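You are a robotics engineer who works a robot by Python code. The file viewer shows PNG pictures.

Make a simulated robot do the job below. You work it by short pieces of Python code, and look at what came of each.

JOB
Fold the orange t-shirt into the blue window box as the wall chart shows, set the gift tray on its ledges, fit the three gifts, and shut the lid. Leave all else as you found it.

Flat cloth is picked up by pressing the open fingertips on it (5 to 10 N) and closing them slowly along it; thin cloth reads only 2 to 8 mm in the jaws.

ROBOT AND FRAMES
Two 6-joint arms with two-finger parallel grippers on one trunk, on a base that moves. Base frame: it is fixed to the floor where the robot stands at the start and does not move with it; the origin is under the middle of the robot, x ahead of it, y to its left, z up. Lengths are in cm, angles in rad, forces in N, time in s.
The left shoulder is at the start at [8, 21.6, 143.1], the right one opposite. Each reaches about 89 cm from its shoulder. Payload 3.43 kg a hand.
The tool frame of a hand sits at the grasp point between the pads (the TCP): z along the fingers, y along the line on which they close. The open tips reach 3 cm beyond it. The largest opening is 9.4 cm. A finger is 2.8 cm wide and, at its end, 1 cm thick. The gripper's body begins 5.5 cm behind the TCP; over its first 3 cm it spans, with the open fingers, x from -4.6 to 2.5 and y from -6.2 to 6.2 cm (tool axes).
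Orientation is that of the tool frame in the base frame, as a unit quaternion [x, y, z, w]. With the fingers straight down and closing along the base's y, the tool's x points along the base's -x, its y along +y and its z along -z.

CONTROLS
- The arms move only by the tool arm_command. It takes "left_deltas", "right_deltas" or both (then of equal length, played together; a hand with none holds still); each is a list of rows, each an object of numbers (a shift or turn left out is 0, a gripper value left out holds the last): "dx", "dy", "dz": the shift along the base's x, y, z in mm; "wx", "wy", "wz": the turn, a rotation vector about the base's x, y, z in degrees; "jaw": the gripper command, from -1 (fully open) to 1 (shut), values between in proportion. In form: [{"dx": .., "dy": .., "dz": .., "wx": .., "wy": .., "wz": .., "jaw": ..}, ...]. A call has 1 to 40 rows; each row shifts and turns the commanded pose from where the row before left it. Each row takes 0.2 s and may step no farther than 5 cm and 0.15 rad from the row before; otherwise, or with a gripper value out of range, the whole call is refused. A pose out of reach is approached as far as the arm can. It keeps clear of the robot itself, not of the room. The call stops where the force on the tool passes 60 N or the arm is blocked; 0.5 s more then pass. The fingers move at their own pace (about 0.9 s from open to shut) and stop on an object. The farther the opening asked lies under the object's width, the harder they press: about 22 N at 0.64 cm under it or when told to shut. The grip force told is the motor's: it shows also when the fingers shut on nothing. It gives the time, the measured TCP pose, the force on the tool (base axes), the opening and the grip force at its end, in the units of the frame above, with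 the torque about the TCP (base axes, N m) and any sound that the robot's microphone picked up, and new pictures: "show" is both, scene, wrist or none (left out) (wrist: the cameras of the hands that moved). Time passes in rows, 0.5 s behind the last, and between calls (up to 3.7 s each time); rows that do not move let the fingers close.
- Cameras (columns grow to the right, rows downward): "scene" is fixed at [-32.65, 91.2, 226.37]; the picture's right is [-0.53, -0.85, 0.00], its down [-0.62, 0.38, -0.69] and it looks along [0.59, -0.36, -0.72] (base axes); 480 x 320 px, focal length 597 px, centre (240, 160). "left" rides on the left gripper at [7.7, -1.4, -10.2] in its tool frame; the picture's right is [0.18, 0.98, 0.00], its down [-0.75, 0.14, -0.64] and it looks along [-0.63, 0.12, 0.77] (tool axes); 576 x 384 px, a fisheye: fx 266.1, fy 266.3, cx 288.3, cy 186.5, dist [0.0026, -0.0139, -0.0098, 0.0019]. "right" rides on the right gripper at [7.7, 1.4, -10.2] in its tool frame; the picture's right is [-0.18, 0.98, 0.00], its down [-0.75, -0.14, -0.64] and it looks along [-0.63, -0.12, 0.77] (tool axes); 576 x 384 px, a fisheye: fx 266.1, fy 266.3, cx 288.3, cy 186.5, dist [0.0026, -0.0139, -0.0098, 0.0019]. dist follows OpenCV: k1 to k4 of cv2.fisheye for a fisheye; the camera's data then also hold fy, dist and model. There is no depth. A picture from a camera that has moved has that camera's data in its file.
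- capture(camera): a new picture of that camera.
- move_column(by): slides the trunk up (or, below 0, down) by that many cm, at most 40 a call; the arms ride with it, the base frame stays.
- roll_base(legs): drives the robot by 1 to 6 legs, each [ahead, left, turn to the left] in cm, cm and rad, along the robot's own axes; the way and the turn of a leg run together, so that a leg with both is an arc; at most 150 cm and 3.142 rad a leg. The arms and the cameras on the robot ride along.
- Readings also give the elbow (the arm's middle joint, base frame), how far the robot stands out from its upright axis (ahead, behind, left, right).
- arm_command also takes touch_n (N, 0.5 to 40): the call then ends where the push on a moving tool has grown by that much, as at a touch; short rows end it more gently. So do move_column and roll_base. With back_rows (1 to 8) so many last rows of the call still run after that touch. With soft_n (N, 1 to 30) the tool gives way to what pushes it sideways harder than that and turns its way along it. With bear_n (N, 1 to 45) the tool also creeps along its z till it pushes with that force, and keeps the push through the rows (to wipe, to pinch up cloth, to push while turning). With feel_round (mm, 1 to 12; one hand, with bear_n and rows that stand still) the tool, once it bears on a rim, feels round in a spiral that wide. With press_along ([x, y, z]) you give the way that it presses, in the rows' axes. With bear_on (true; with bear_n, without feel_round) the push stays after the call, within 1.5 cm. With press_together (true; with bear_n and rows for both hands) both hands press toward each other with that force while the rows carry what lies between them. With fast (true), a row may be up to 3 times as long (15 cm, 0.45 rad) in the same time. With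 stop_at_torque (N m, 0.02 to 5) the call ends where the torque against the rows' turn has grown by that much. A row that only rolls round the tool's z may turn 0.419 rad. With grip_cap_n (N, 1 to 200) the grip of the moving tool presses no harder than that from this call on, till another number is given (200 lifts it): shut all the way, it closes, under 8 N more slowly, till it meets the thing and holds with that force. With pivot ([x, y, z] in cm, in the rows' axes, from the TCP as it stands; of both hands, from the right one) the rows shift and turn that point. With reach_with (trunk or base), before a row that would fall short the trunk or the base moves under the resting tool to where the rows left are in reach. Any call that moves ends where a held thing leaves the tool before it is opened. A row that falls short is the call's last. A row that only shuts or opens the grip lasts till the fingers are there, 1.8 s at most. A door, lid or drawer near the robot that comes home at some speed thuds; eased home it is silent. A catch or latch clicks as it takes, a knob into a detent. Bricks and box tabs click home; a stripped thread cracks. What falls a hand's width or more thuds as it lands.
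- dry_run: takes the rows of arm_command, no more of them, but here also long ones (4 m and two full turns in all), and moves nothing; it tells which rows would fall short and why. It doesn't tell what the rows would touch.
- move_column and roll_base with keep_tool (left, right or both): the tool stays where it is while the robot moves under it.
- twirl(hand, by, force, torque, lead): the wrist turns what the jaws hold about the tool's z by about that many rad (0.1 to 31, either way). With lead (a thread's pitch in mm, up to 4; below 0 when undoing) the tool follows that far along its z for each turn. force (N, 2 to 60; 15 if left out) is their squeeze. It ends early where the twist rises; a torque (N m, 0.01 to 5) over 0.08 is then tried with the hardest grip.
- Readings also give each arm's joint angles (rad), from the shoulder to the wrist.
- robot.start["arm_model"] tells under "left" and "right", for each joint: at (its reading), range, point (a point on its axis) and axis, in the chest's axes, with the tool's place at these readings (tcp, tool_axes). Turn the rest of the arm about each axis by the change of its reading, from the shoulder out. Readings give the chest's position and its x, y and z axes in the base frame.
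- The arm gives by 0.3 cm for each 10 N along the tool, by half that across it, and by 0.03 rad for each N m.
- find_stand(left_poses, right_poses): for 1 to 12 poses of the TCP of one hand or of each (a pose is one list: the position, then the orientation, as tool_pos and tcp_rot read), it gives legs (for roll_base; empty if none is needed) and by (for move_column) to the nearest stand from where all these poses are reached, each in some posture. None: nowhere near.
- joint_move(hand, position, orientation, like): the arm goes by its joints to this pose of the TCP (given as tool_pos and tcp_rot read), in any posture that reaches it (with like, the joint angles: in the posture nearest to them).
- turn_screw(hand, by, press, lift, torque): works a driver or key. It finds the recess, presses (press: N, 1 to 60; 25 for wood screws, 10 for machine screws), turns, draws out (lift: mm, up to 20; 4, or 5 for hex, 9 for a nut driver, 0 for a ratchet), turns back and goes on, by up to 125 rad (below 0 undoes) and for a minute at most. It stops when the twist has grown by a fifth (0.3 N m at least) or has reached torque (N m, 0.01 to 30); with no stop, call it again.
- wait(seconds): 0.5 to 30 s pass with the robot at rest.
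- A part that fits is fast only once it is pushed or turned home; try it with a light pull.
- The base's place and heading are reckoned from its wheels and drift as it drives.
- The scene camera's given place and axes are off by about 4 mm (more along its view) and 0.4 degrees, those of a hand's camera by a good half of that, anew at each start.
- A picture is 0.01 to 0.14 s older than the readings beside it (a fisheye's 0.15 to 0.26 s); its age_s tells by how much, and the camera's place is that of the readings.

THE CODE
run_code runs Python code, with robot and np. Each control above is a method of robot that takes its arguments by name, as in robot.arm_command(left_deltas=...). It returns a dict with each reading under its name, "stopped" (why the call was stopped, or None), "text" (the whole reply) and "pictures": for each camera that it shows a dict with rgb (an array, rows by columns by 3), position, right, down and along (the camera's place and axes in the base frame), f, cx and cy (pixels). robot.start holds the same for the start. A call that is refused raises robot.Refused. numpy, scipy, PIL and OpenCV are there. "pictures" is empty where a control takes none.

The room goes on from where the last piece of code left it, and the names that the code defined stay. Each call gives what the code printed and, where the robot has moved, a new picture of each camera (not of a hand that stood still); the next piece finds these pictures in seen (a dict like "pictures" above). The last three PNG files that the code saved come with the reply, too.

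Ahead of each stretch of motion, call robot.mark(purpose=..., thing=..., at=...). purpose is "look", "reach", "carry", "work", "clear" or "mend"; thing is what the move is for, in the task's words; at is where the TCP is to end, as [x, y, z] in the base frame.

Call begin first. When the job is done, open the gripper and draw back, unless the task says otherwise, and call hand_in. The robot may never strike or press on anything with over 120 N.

Request:
begin()

```text
The code runs in /workdir/runs/start0.
t: 0.0
left_tool_pos: [38.79, 38.61, 95.97]
left_tcp_rot: [-0.002, 1.0, 0.0, 0.001]
left_contact_force: [0.0, 0.0, 0.0]
left_ft_torque: [0.0, 0.0, 0.0]
left_gripper_width: 9.39
left_grip_force: 0.1
left_joint angles: [0.506, 0.024, 0.0, 1.963, 0.002, -1.986, -0.503]
left_elbow: [12.0, 23.8, 107.0]
right_tool_pos: [56.28, -39.24, 92.69]
right_tcp_rot: [0.001, 1.0, 0.0, 0.0]
right_contact_force: [0.0, 0.0, 0.0]
right_ft_torque: [0.0, 0.0, 0.0]
right_gripper_width: 9.39
right_grip_force: 0.0
right_joint angles: [0.351, 0.461, 0.0, 1.253, 0.0, -1.714, -0.349]
right_elbow: [26.3, -28.2, 112.3]
trunk travel left (down, up): [-76.3, 7.7]
robot x, y, heading: [0.05, -0.02, 0.001]
stands out: [61.0, 33.0, 45.0, 45.0]
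chest position: [0.03, -0.0, 143.13]
chest axes: [[1.0, 0.0, -0.0002], [0.0, 1.0, 0.0], [0.0002, 0.0, 1.0]]
at 0 s; pictures: scene, right, left
```

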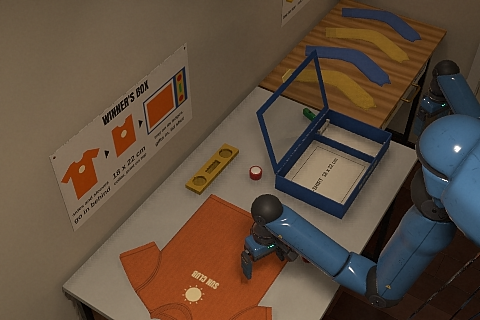

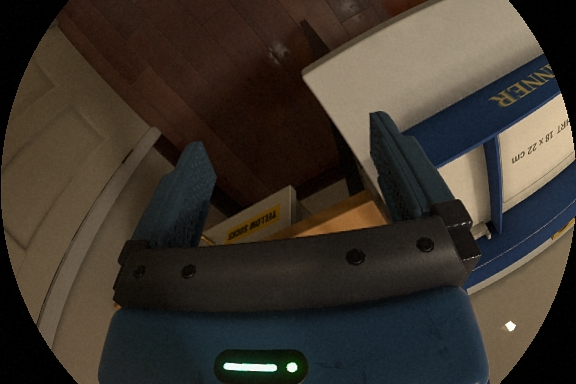

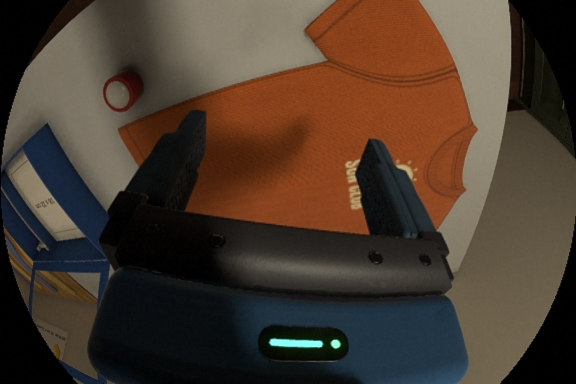

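```python
from PIL import Image
import numpy as np, cv2
print(robot.start.keys())
P=robot.start['pictures']
for k,v in P.items():
    print(k,{a:(b if a!='rgb' else b.shape) for a,b in v.items()})
def save(img,name,s=1,box=None):
    im=Image.fromarray(np.asarray(img).astype(np.uint8))
    if box: im=im.crop(box)
    im=im.resize((int(im.width*s),int(im.height*s)),Image.LANCZOS)
    im.save(name)
save(P['scene']['rgb'],'s.png',3)
save(P['scene']['rgb'],'chart.png',7,(40,35,200,235))
save(P['scene']['rgb'],'box.png',6,(175,40,400,230))
print(robot.start['arm_model'])
```

```text
dict_keys(['stopped', 'text', 't', 'left_tool_pos', 'left_tcp_rot', 'left_contact_force', 'left_ft_torque', 'left_gripper_width', 'left_grip_force', 'left_joint angles', 'left_elbow', 'right_tool_pos', 'right_tcp_rot', 'right_contact_force', 'right_ft_torque', 'right_gripper_width', 'right_grip_force', 'right_joint angles', 'right_elbow', 'trunk travel left (down, up)', 'robot x, y, heading', 'stands out', 'chest position', 'chest axes', 'pictures', 'arm_model'])
scene {'position': array([-32.65,  91.2 , 226.37]), 'right': array([-0.5266, -0.8501,  0.    ]), 'down': array([-0.6154,  0.3813, -0.6898]), 'along': array([ 0.5864, -0.3633, -0.724 ]), 'f': 597.1, 'cx': 240.0, 'cy': 160.0, 'age_s': 0.02, 'rgb': (320, 480, 3)}
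right {'position': array([ 48.61, -37.78, 102.85]), 'right': array([ 0.1855,  0.9826, -0.    ]), 'down': array([ 0.7533, -0.1422,  0.6421]), 'along': array([ 0.631 , -0.1191, -0.7666]), 'f': 266.1, 'cx': 288.3, 'cy': 186.5, 'fy': 266.3, 'dist': array([ 0.0026, -0.0139, -0.0098,  0.0019]), 'model': 'fisheye', 'age_s': 0.193, 'rgb': (384, 576, 3)}
left {'position': array([ 31.09,  37.26, 106.16]), 'right': array([-1.878e-01,  9.822e-01, -9.000e-04]), 'down': array([0.7518, 0.1443, 0.6435]), 'along': array([ 0.6321,  0.1201, -0.7655]), 'f': 266.1, 'cx': 288.3, 'cy': 186.5, 'fy': 266.3, 'dist': array([ 0.0026, -0.0139, -0.0098,  0.0019]), 'model': 'fisheye', 'age_s': 0.193, 'rgb': (384, 576, 3)}
{'left': {'at': [0.50667, 0.02531, 0.0, 1.96297, 0.00105, -1.98671, -0.50353], 'range': [[-1.8675, 1.8675], [-1.15192, 2.16421], [0.0, 0.0], [0.03491, 2.56563], [-2.86234, 2.86234], [-2.00713, 2.00713], [-3.00197, 3.00197]], 'point': [[7.97, 21.56, 10.21], [7.97, 21.56, 0.02], [8.21, 21.7, -10.85], [12.01, 23.8, -36.12], [21.45, 29.04, -35.38], [38.7, 38.62, -26.62], [38.72, 38.62, -33.62]], 'axis': [[-0.0002, 0.0, 1.0], [0.4853, -0.8744, 0.0001], [0.0, 0.0, 0.0], [0.4853, -0.8744, 0.0001], [-0.7992, -0.4436, -0.4056], [0.4849, -0.8746, 0.0011], [-0.002, 0.0001, 1.0]], 'slides': [False, False, False, False, False, False, False], 'tcp': [38.75, 38.62, -47.12], 'tool_axes': [[-1.0, -0.0027, -0.002], [-0.0027, 1.0, -0.0001], [0.002, -0.0001, -1.0]]}, 'right': {'at': [0.35116, 0.46112, 0.0, 1.2535, 0.00017, -1.71461, -0.34854], 'range': [[-1.8675, 1.8675], [-1.15192, 2.16421], [0.0, 0.0], [0.03491, 2.56563], [-2.86234, 2.86234], [-2.00713, 2.00713], [-3.00197, 3.00197]], 'point': [[7.97, -21.56, 10.21], [7.97, -21.56, 0.02], [12.51, -23.23, -9.71], [26.23, -28.25, -30.79], [36.17, -31.89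, -32.99], [56.24, -39.24, -29.89], [56.24, -39.24, -36.89]], 'axis': [[0.0002, 0.0, -1.0], [-0.344, -0.939, -0.0001], [0.0, 0.0, 0.0], [-0.344, -0.939, -0.0001], [0.9293, -0.3404, 0.1435], [-0.3439, -0.939, -0.0003], [0.0002, 0.0002, -1.0]], 'slides': [False, False, False, False, False, False, False], 'tcp': [56.24, -39.24, -50.39], 'tool_axes': [[-1.0, 0.0025, -0.0002], [0.0025, 1.0, 0.0002], [0.0002, 0.0002, -1.0]]}}
at 0 s; pictures: s.png, chart.png, box.png
```

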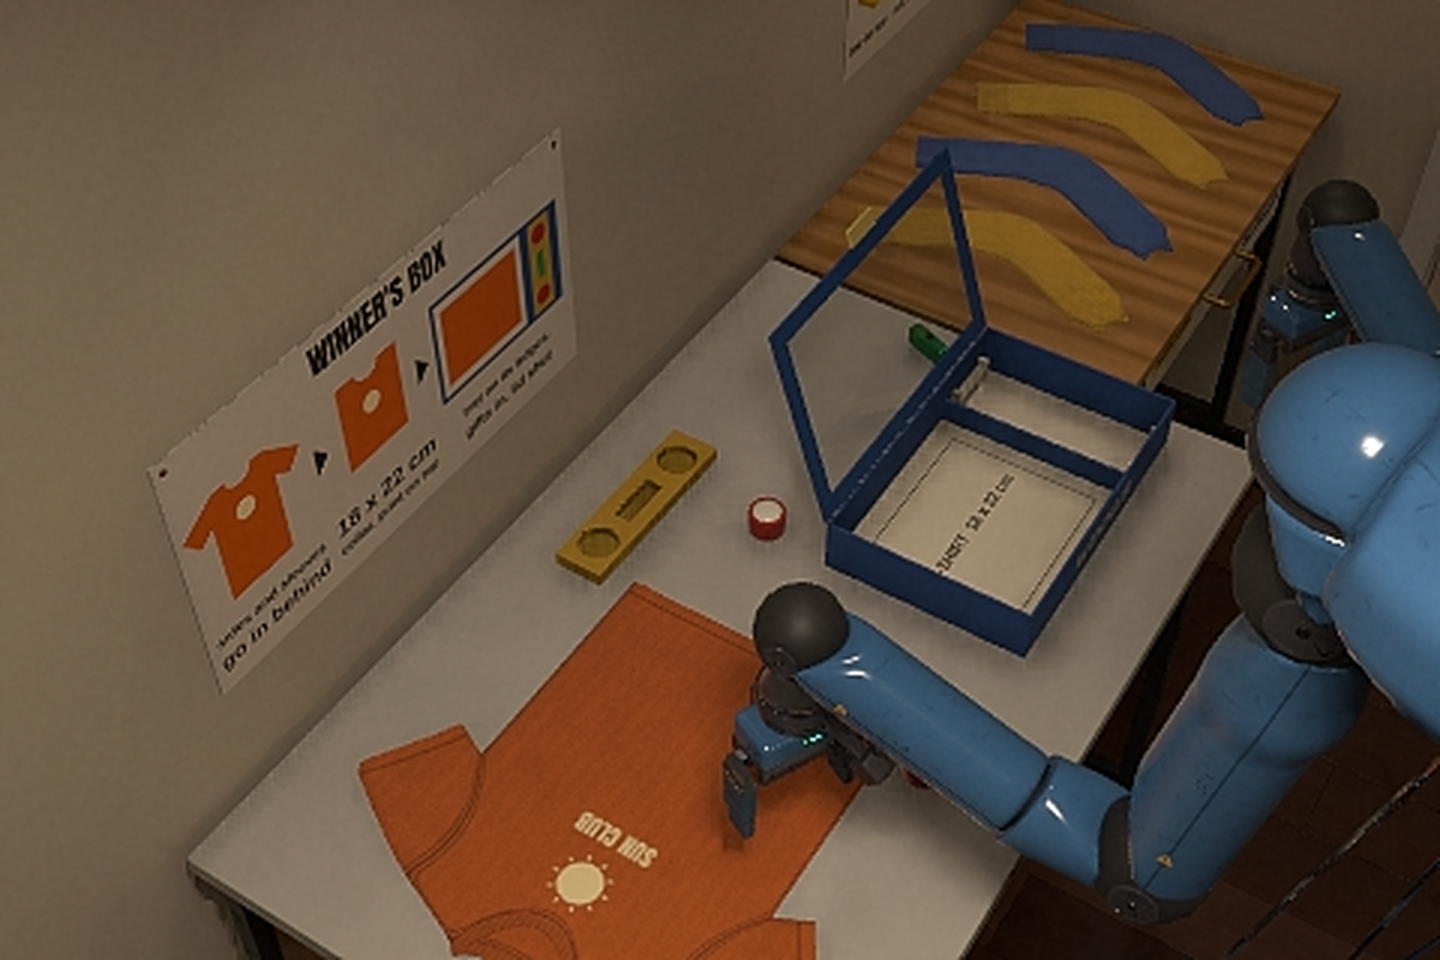

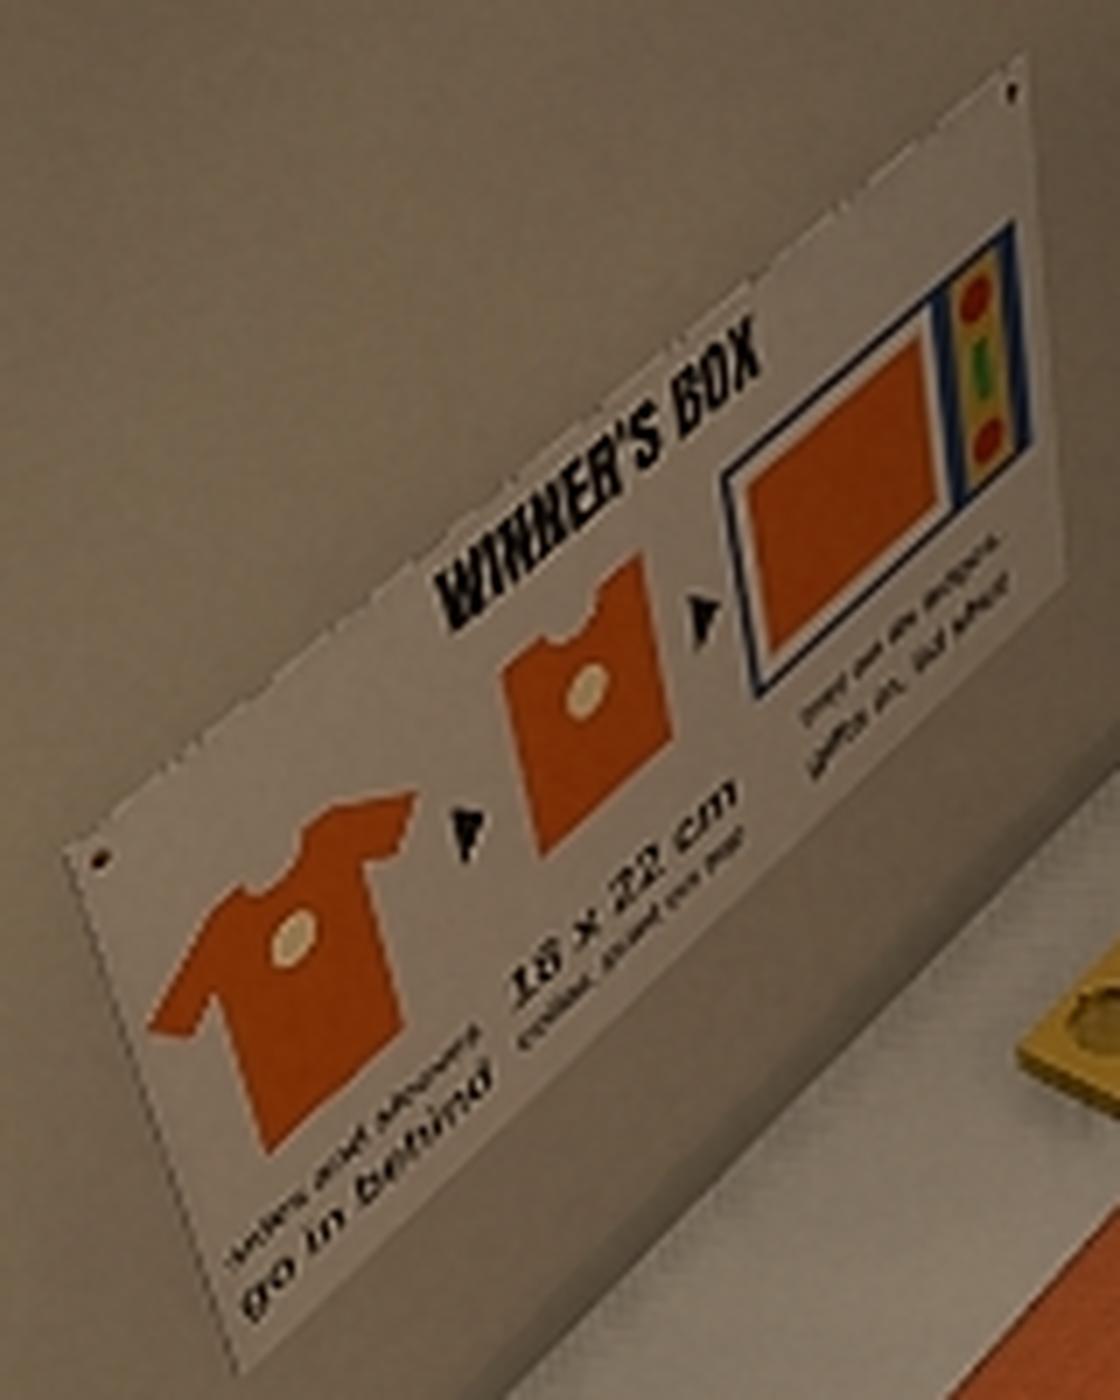

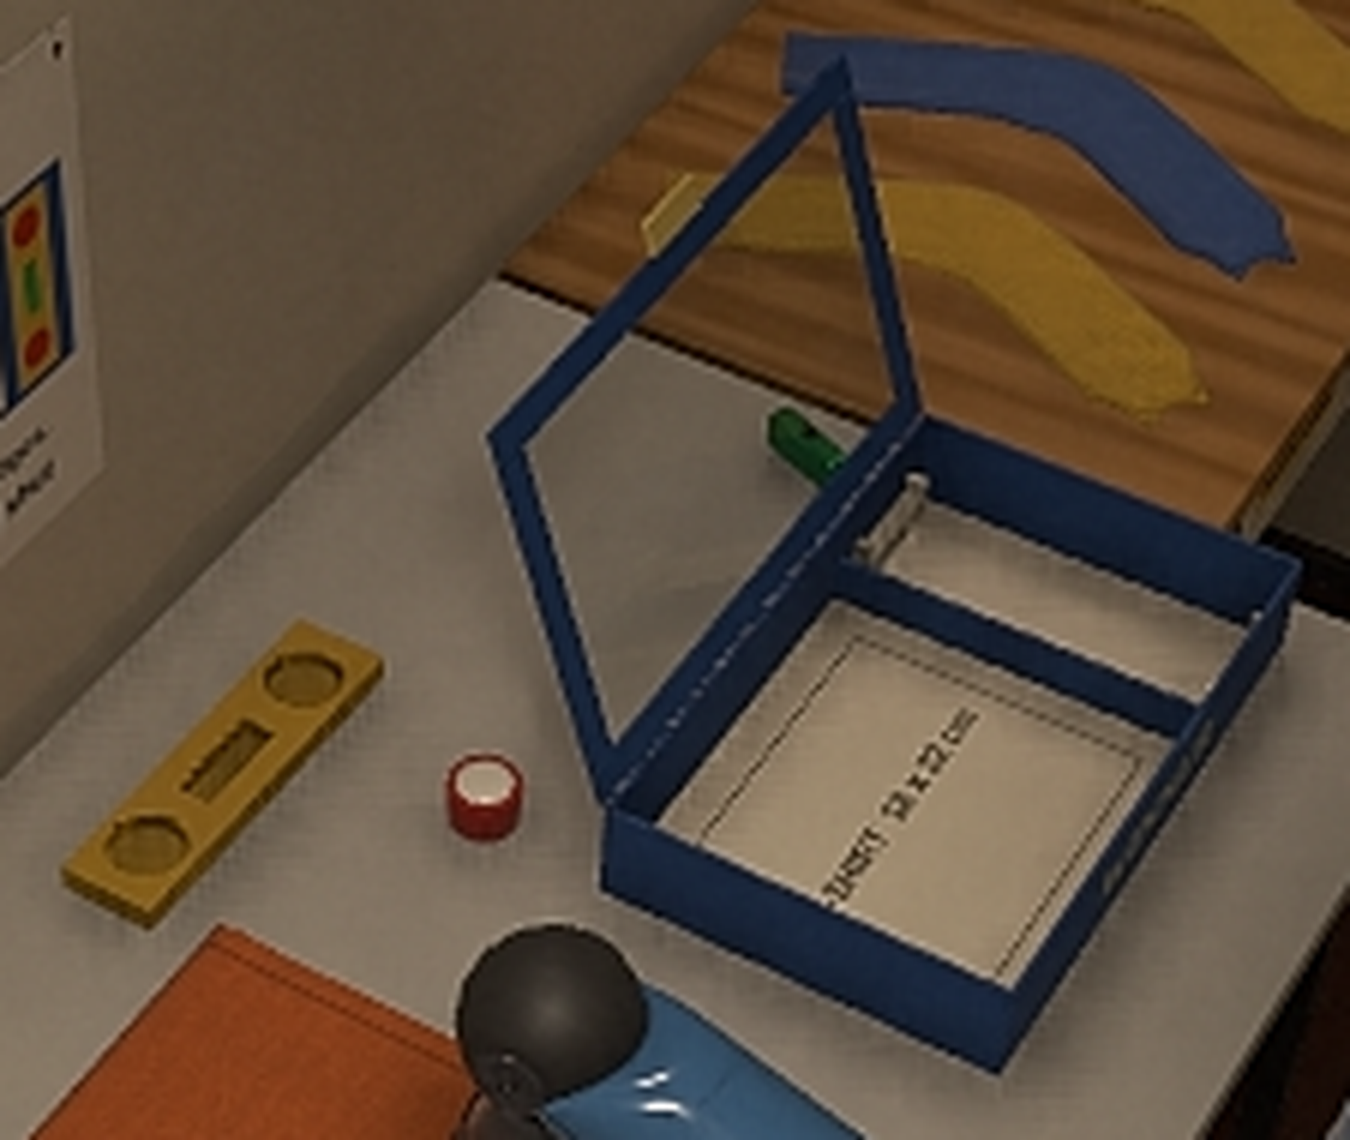

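```python
def grab(cam,n=6):
    ims=[];
    for i in range(n):
        r=robot.capture(camera=cam)
        p=r['pictures'][cam]
        ims.append(p['rgb'].astype(float))
    p=dict(p); p['rgb']=np.mean(ims,0); return p
r=robot.capture(camera='scene'); print(r.keys(), r['text'])
S0=grab('scene',12); L0=grab('left',6); R0=grab('right',6)
def gam(im,g=0.7,k=1.15): return np.clip(255*k*(np.asarray(im)/255.)**g,0,255)
src=np.float32([[149/3,466/3],[558/3,129/3],[577/3,356/3],[222/3,695/3]])-0.5+0.17
H=cv2.getPerspectiveTransform(src,np.float32([[0,0],[1400,0],[1400,800],[0,800]]))
w=cv2.warpPerspective(S0['rgb'].astype(np.float32),H,(1400,800),flags=cv2.INTER_LANCZOS4)
save(gam(w),'chart.png')
save(gam(L0['rgb']),'l.png',2.5);save(gam(R0['rgb']),'r.png',2.5)
```

```text
dict_keys(['stopped', 'text', 'taken', 'pictures']) taken
code2:11: RuntimeWarning: invalid value encountered in power
  def gam(im,g=0.7,k=1.15): return np.clip(255*k*(np.asarray(im)/255.)**g,0,255)
code1:9: RuntimeWarning: invalid value encountered in cast
  im=Image.fromarray(np.asarray(img).astype(np.uint8))
at 0 s; pictures: chart.png, l.png, r.png
```

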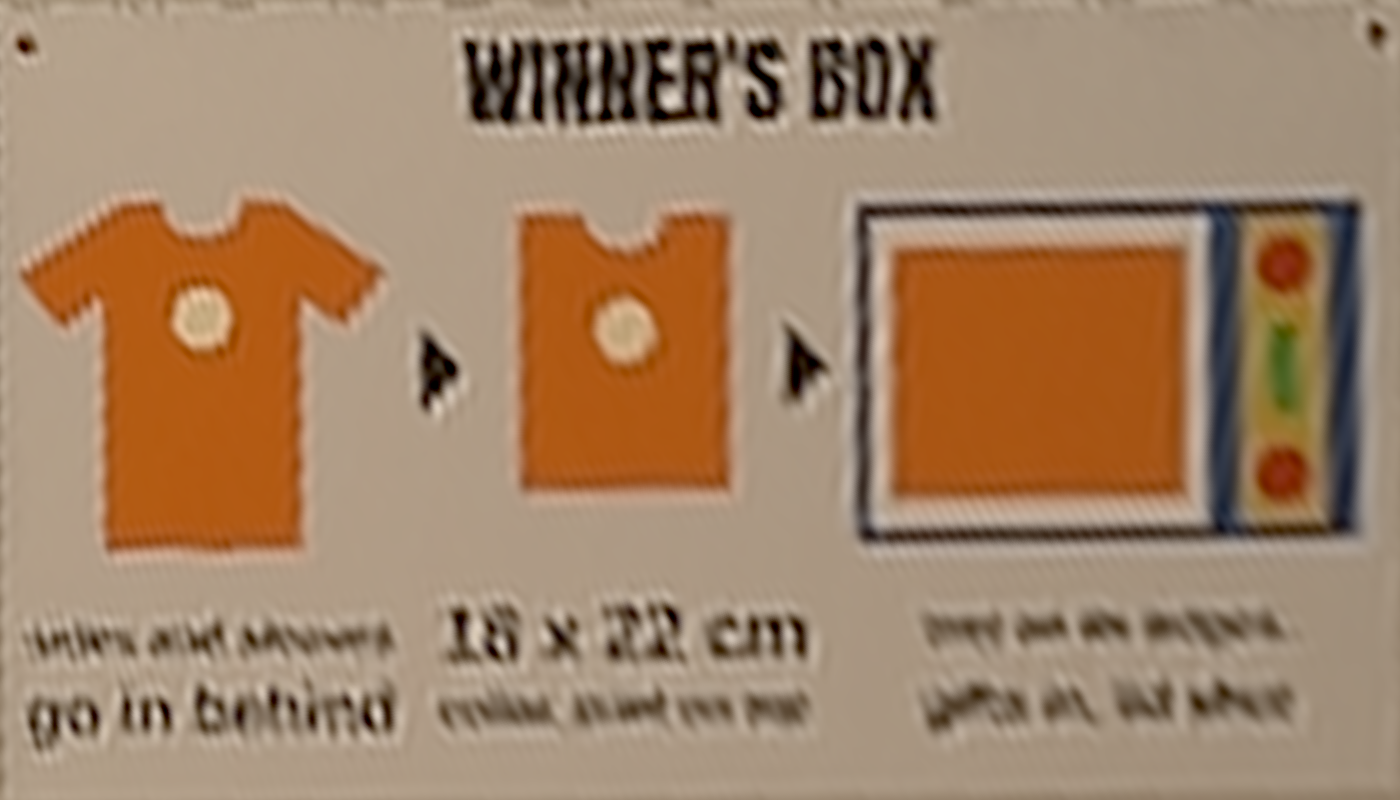

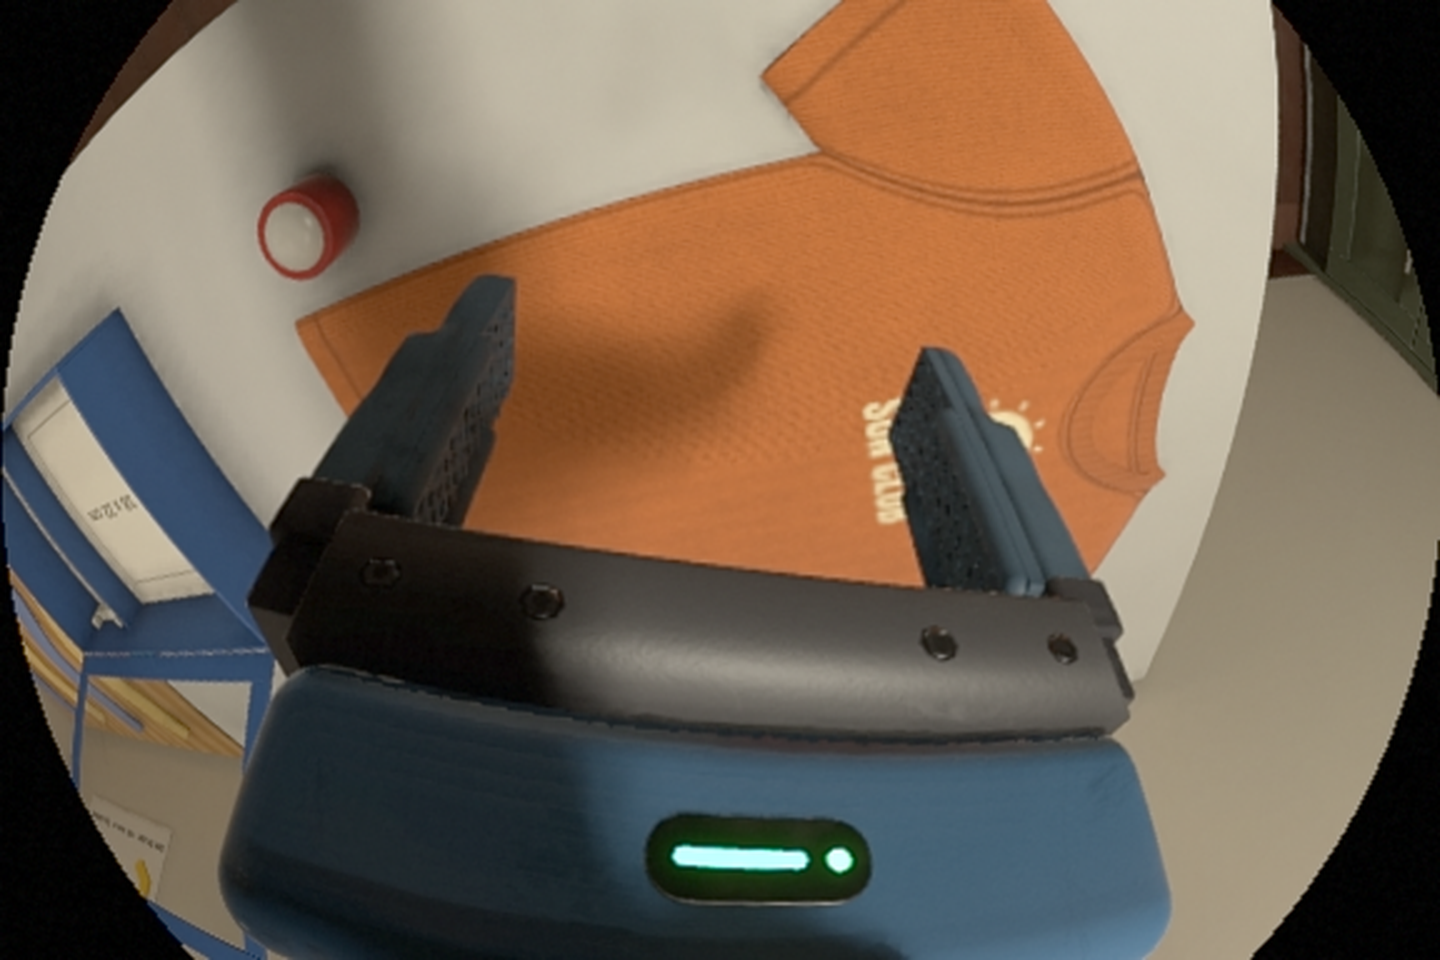

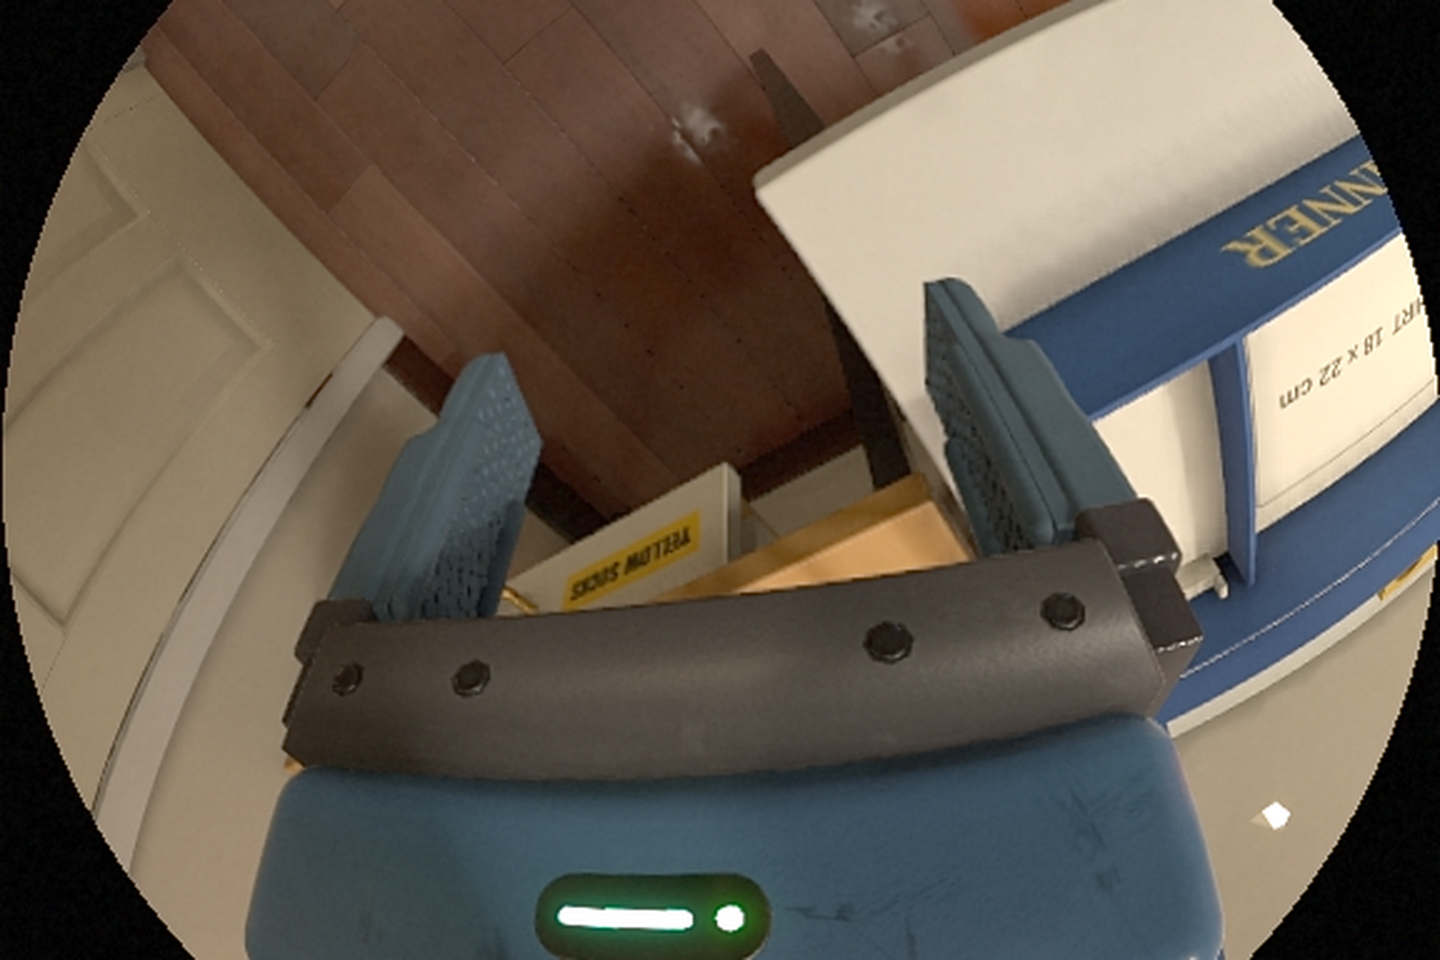

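```python
def gam(im,g=0.7,k=1.15): return np.clip(255*k*(np.clip(np.asarray(im),0,255)/255.)**g,0,255)
def ray(p,u,v):
    if 'dist' in p:
        x=(u-p['cx'])/p['f']; y=(v-p['cy'])/p['fy']; td=np.hypot(x,y); t=td; k=p['dist']
        for i in range(20):
            t=td/(1+k[0]*t**2+k[1]*t**4+k[2]*t**6+k[3]*t**8)
        s=np.sin(t)/max(td,1e-9); d=p['right']*x*s+p['down']*y*s+p['along']*np.cos(t)
    else:
        d=p['right']*(u-p['cx'])/p['f']+p['down']*(v-p['cy'])/p['f']+p['along']
    return np.array(p['position']),d/np.linalg.norm(d)
def proj(p,X):
    X=np.asarray(X,float)-p['position']; x=X@p['right']; y=X@p['down']; z=X@p['along']
    if 'dist' in p:
        r=np.hypot(x,y); t=np.arctan2(r,z); k=p['dist']; td=t*(1+k[0]*t**2+k[1]*t**4+k[2]*t**6+k[3]*t**8)
        return np.stack([p['cx']+p['f']*td*x/np.maximum(r,1e-9),p['cy']+p['fy']*td*y/np.maximum(r,1e-9)],-1)
    return np.stack([p['cx']+p['f']*x/z,p['cy']+p['f']*y/z],-1)
def onz(p,u,v,z):
    o,d=ray(p,u,v); return o+d*(z-o[2])/d[2]
def tri(*obs):
    A=np.zeros((3,3));b=np.zeros(3);R=[]
    for p,u,v in obs:
        o,d=ray(p,u,v);M=np.eye(3)-np.outer(d,d);A+=M;b+=M@o;R.append((o,M))
    X=np.linalg.solve(A,b); return X.round(2),[round(float(np.linalg.norm(M@(X-o))),2) for o,M in R]
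def q(u,v,s,ox=0,oy=0): return (u/s+ox-0.5,v/s+oy-0.5)
print('near armpit',tri((S0,*q(773,917,3)),(L0,*q(820,152,2.5))))
print('near sleeve',tri((S0,*q(816,922,3)),(L0,*q(761,76,2.5))))
print('collar far',tri((S0,*q(451,953,3)),(L0,*q(1166,476,2.5))))
print('table far left corner',tri((S0,*q(188,864,3)),(L0,*q(1145,678,2.5))))
print('box near left bottom',tri((S0,*q(1000,1073,6,175,40)),(L0,*q(119,308,2.5))))
print('box near left top',tri((S0,*q(1018,992,6,175,40)),(L0,*q(57,366,2.5))))
print('box far left top',tri((S0,*q(605,803,6,175,40)),(L0,*q(272,650,2.5))))
```

```text
near armpit (array([36.6 , 42.4 , 79.26]), [0.32, 0.32])
near sleeve (array([33.91, 39.43, 79.75]), [0.32, 0.32])
collar far (array([48.97, 69.37, 79.24]), [0.22, 0.22])
table far left corner (array([71.33, 86.22, 78.89]), [0.36, 0.36])
box near left bottom (array([47.32,  4.77, 80.74]), [0.4, 0.4])
box near left top (array([47.66,  4.13, 86.47]), [0.47, 0.47])
box far left top (array([70.1 , 13.61, 85.76]), [0.59, 0.59])
at 0 s; pictures: none, as the robot has not moved
```

```python
def top(p,z,x0=10,x1=110,y0=-40,y1=95,s=10,grid=10,g=True):
    # picture: up = +x, left = +y
    ys=y1-(np.arange(int((y1-y0)*s))+.5)/s; xs=x1-(np.arange(int((x1-x0)*s))+.5)/s
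    Y,X=np.meshgrid(ys,xs); Pn=np.stack([X,Y,np.full_like(X,z)],-1)
    uv=proj(p,Pn).astype(np.float32)
    im=cv2.remap(np.asarray(p['rgb']).astype(np.float32),uv[...,0],uv[...,1],cv2.INTER_CUBIC)
    im=np.ascontiguousarray((gam(im) if g else np.clip(im,0,255)).astype(np.uint8))
    if grid:
        ov=im.copy()
        for x in np.arange(np.ceil(x0/grid)*grid,x1,grid):
            v=int((x1-x)*s); cv2.line(ov,(0,v),(im.shape[1],v),(0,255,255),1); cv2.putText(im,'%g'%x,(2,v-2),0,0.5,(0,255,255),1);cv2.putText(ov,'%g'%x,(2,v-2),0,0.5,(0,255,255),1)
        for y in np.arange(np.ceil(y0/grid)*grid,y1,grid):
            u=int((y1-y)*s); cv2.line(ov,(u,0),(u,im.shape[0]),(0,255,255),1); cv2.putText(im,'%g'%y,(u+2,14),0,0.5,(0,255,255),1);cv2.putText(ov,'%g'%y,(u+2,14),0,0.5,(0,255,255),1)
        im=cv2.addWeighted(im,0.7,ov,0.3,0)
    return im
save(top(S0,79.5),'ts.png'); save(top(L0,79.5,x0=0,x1=100),'tl.png'); save(top(R0,79.5),'tr.png')
```

```text
at 0 s; pictures: ts.png, tl.png, tr.png
```

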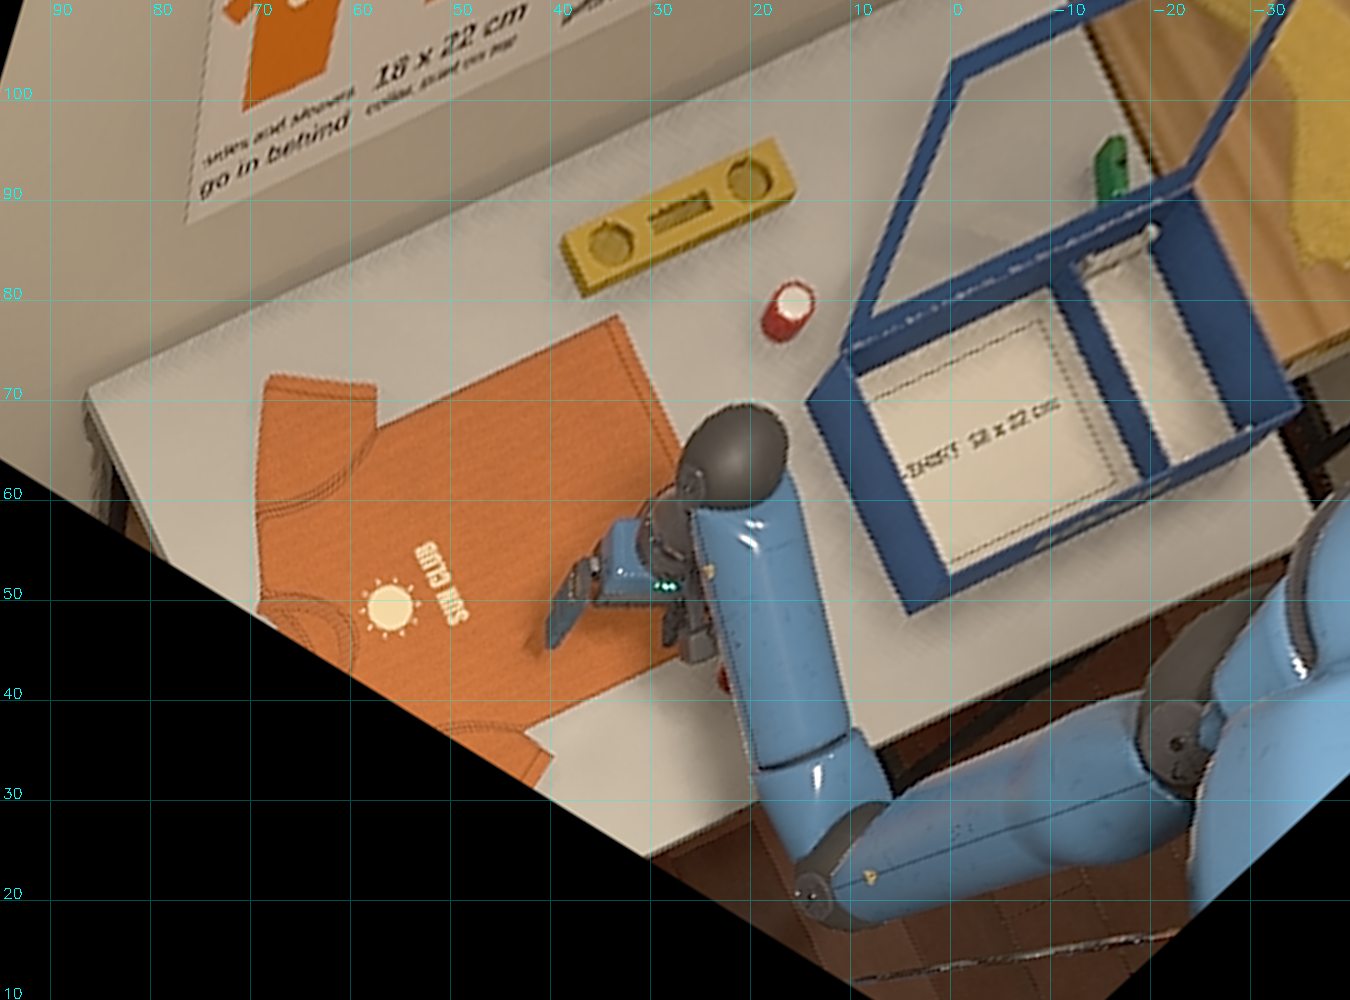

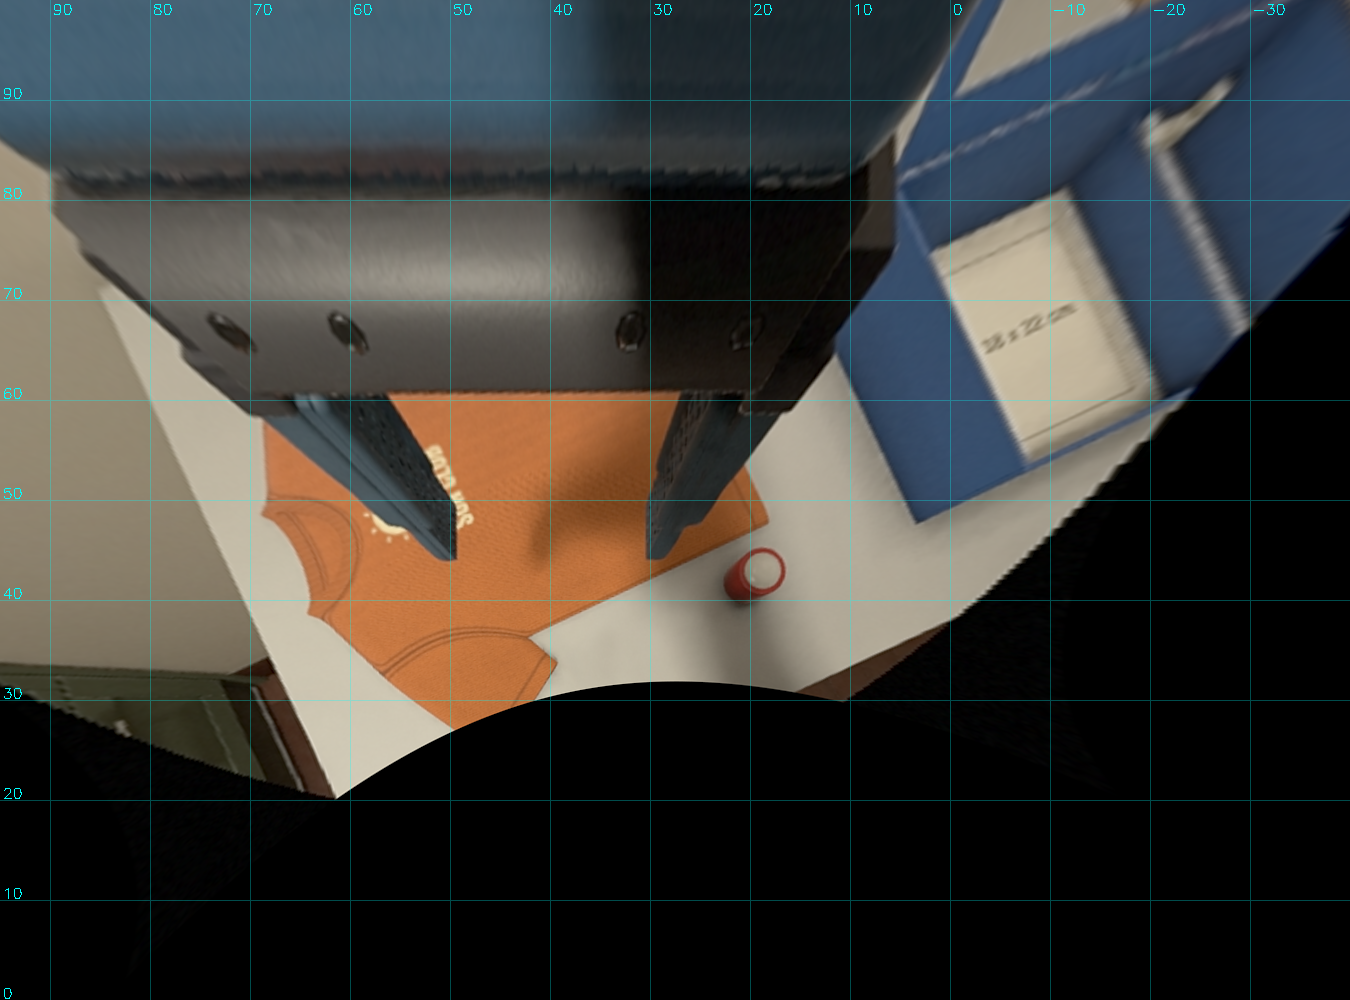

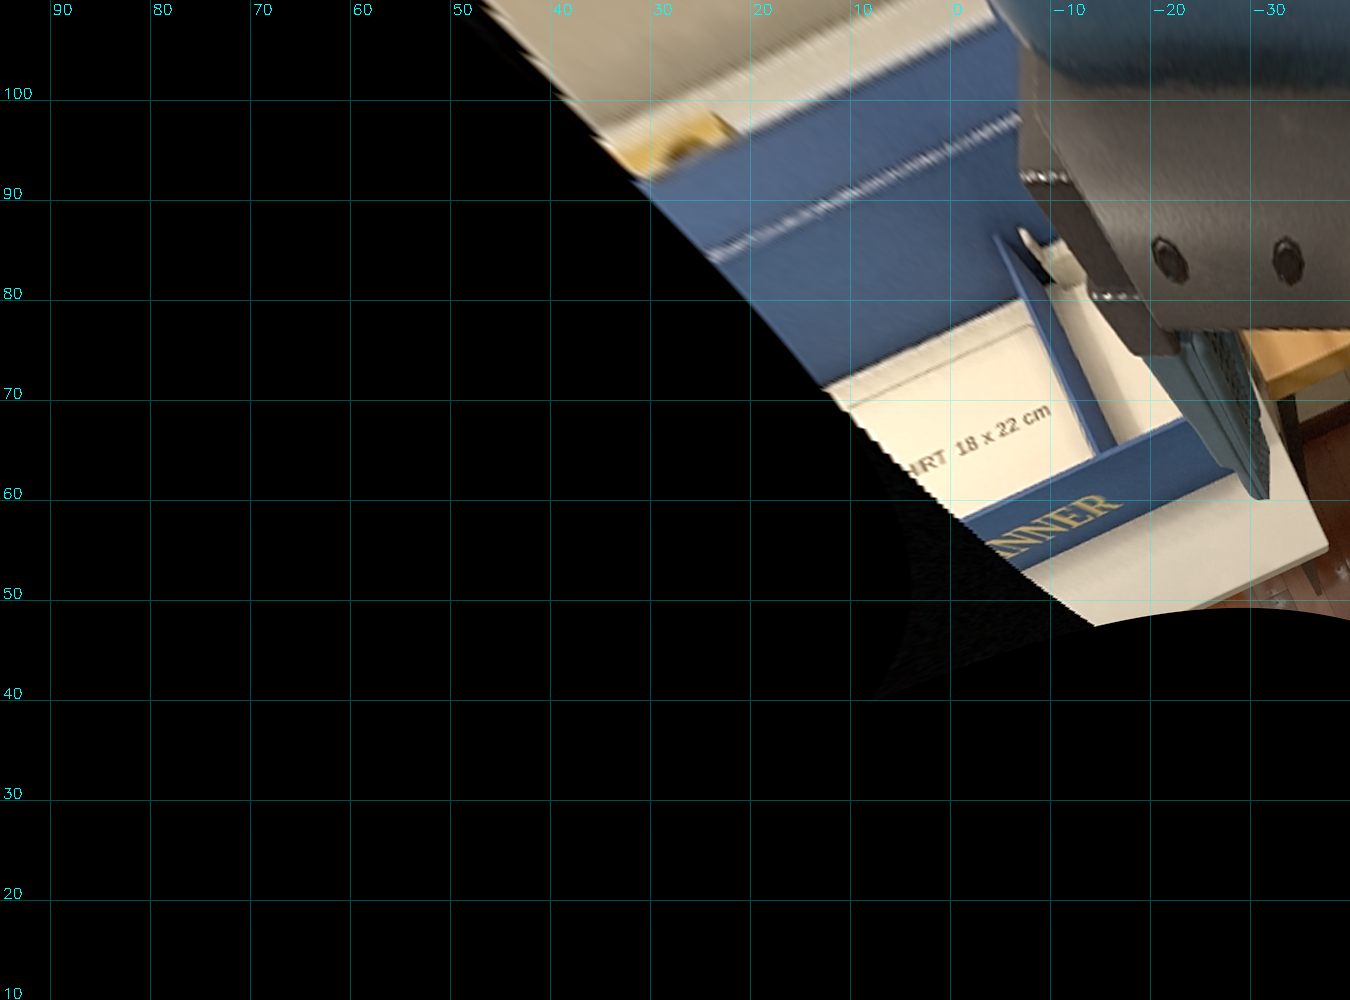

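```python
TH=np.radians(25.0)
RT=np.array([[np.cos(TH),-np.sin(TH),0],[np.sin(TH),np.cos(TH),0],[0,0,1]])
def T2B(p): return np.asarray(p,float)@RT.T
def B2T(p): return np.asarray(p,float)@RT
def topT(p,z,x0=25,x1=110,y0=-62,y1=55,s=12,grid=5,g=True):
    ys=y1-(np.arange(int((y1-y0)*s))+.5)/s; xs=x1-(np.arange(int((x1-x0)*s))+.5)/s
    Y,X=np.meshgrid(ys,xs); Pn=T2B(np.stack([X,Y,np.full_like(X,z)],-1))
    uv=proj(p,Pn).astype(np.float32)
    im=cv2.remap(np.asarray(p['rgb']).astype(np.float32),uv[...,0],uv[...,1],cv2.INTER_CUBIC)
    im=np.ascontiguousarray((gam(im) if g else np.clip(im,0,255)).astype(np.uint8))
    if grid:
        ov=im.copy()
        for x in np.arange(np.ceil(x0/grid)*grid,x1,grid):
            v=int((x1-x)*s); cv2.line(ov,(0,v),(im.shape[1],v),(0,255,255),1)
            for a in (im,ov): cv2.putText(a,'%g'%x,(2,v-2),0,0.5,(0,255,255),1)
        for y in np.arange(np.ceil(y0/grid)*grid,y1,grid):
            u=int((y1-y)*s); cv2.line(ov,(u,0),(u,im.shape[0]),(0,255,255),1)
            for a in (im,ov): cv2.putText(a,'%g'%y,(u+2,14),0,0.5,(0,255,255),1)
        im=cv2.addWeighted(im,0.75,ov,0.25,0)
    return im
save(topT(S0,79.5),'ts.png'); save(topT(L0,79.5),'tl.png')
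```

```text
at 0 s; pictures: ts.png, tl.png
```

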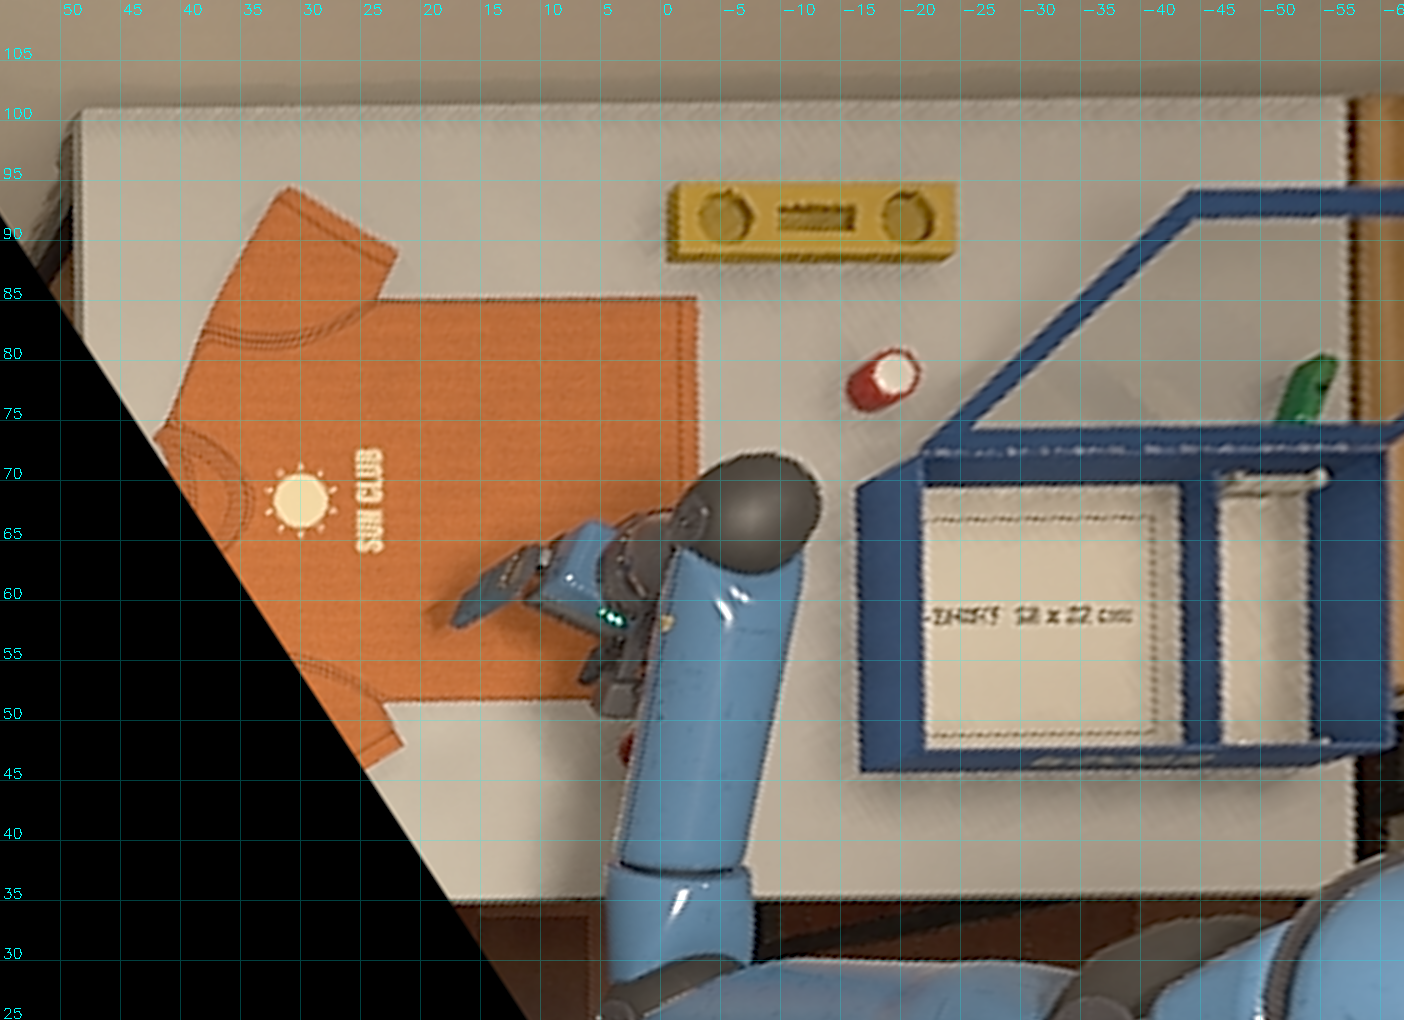

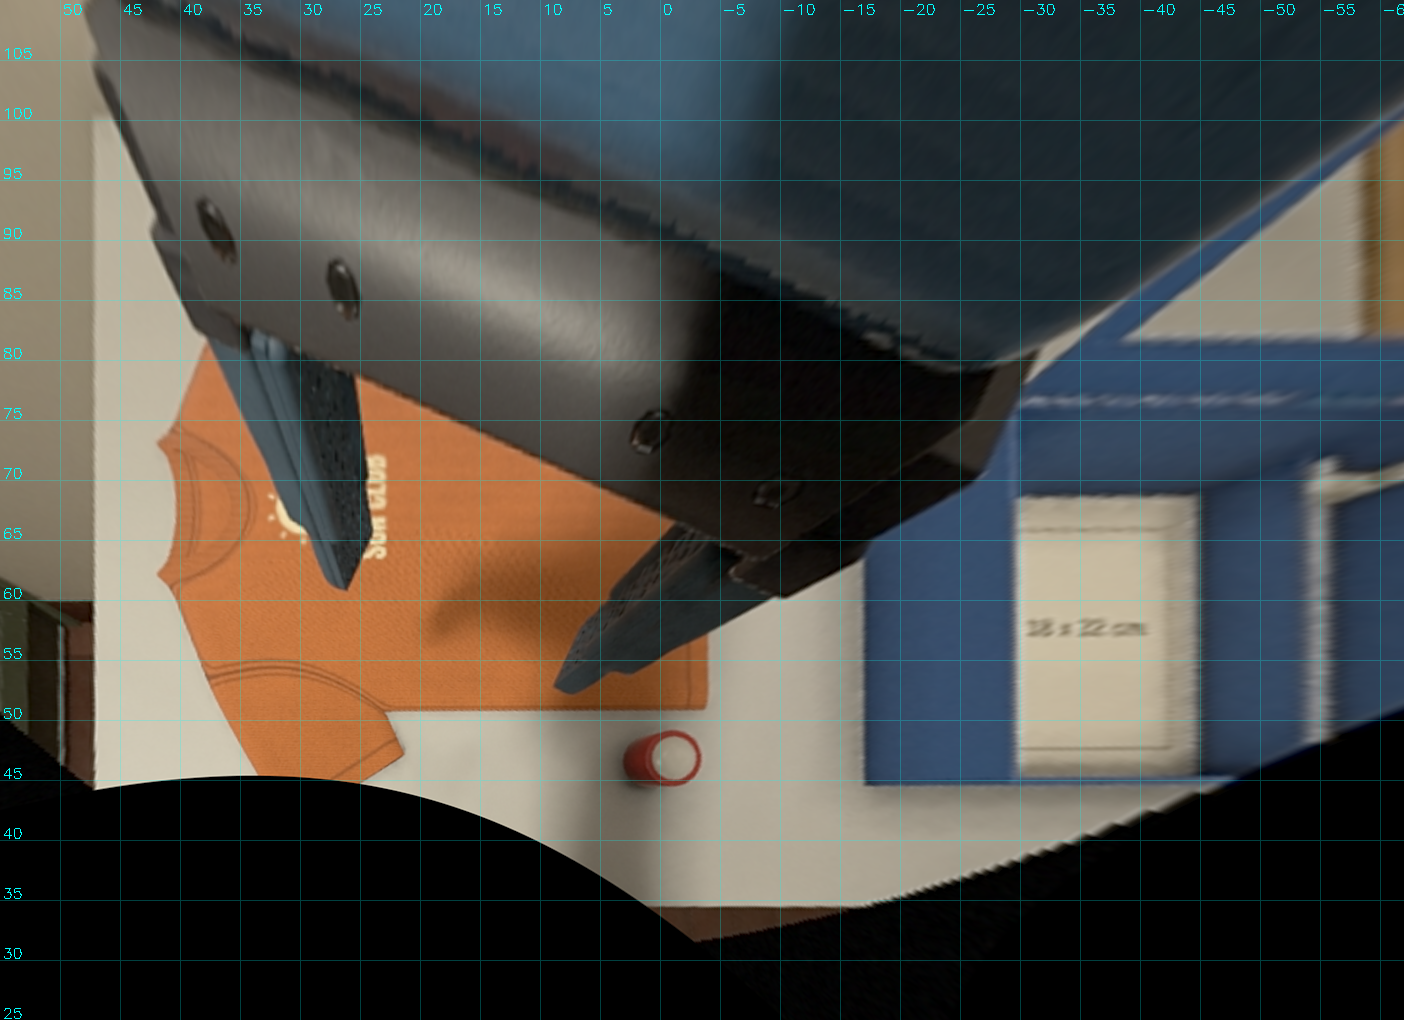

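```python
from scipy.spatial.transform import Rotation as Rot
save(gam(S0['rgb'],0.45,1.3),'a.png',5,(270,80,480,320))
def quatT(yaw=0,lean_u=0,lean_v=0):
    # table-frame hand: fingers down, closing along v at yaw 0; lean_u>0: fingers point toward +u; lean_v>0: fingers point toward +v
    R0_=Rot.from_quat([0,1,0,0])
    R=Rot.from_euler('z',TH)*Rot.from_euler('x',lean_v,degrees=True)*Rot.from_euler('y',-lean_u,degrees=True)*Rot.from_euler('z',yaw,degrees=True)*R0_
    return R
def pose(p,R): return list(map(float,T2B(p)))+list(map(float,R.as_quat()))
for u in (59,70,77,85):
    r=robot.find_stand(left_poses=[pose([u,37,82.5],quatT(-90)),pose([60,37,120],quatT(-90))],right_poses=[pose([u,-1,82.5],quatT(90)),pose([60,-1,120],quatT(90))])
    print(u,r['text'])
r=robot.find_stand(right_poses=[pose([91,-12,82.5],quatT(90))]);print(r)
```

```text
59 legs: None
by: None
70 legs: None
by: None
77 legs: None
by: None
85 legs: None
by: None
{'stopped': None, 'text': 'legs: [[22.5, -7.5, 0.0], [0.0, 0.0, 1.571]]\nby: -20.0', 'legs': [[22.5, -7.5, 0.0], [0.0, 0.0, 1.571]], 'by': -20.0, 'pictures': {}}
at 0 s; pictures: scene, a.png
```

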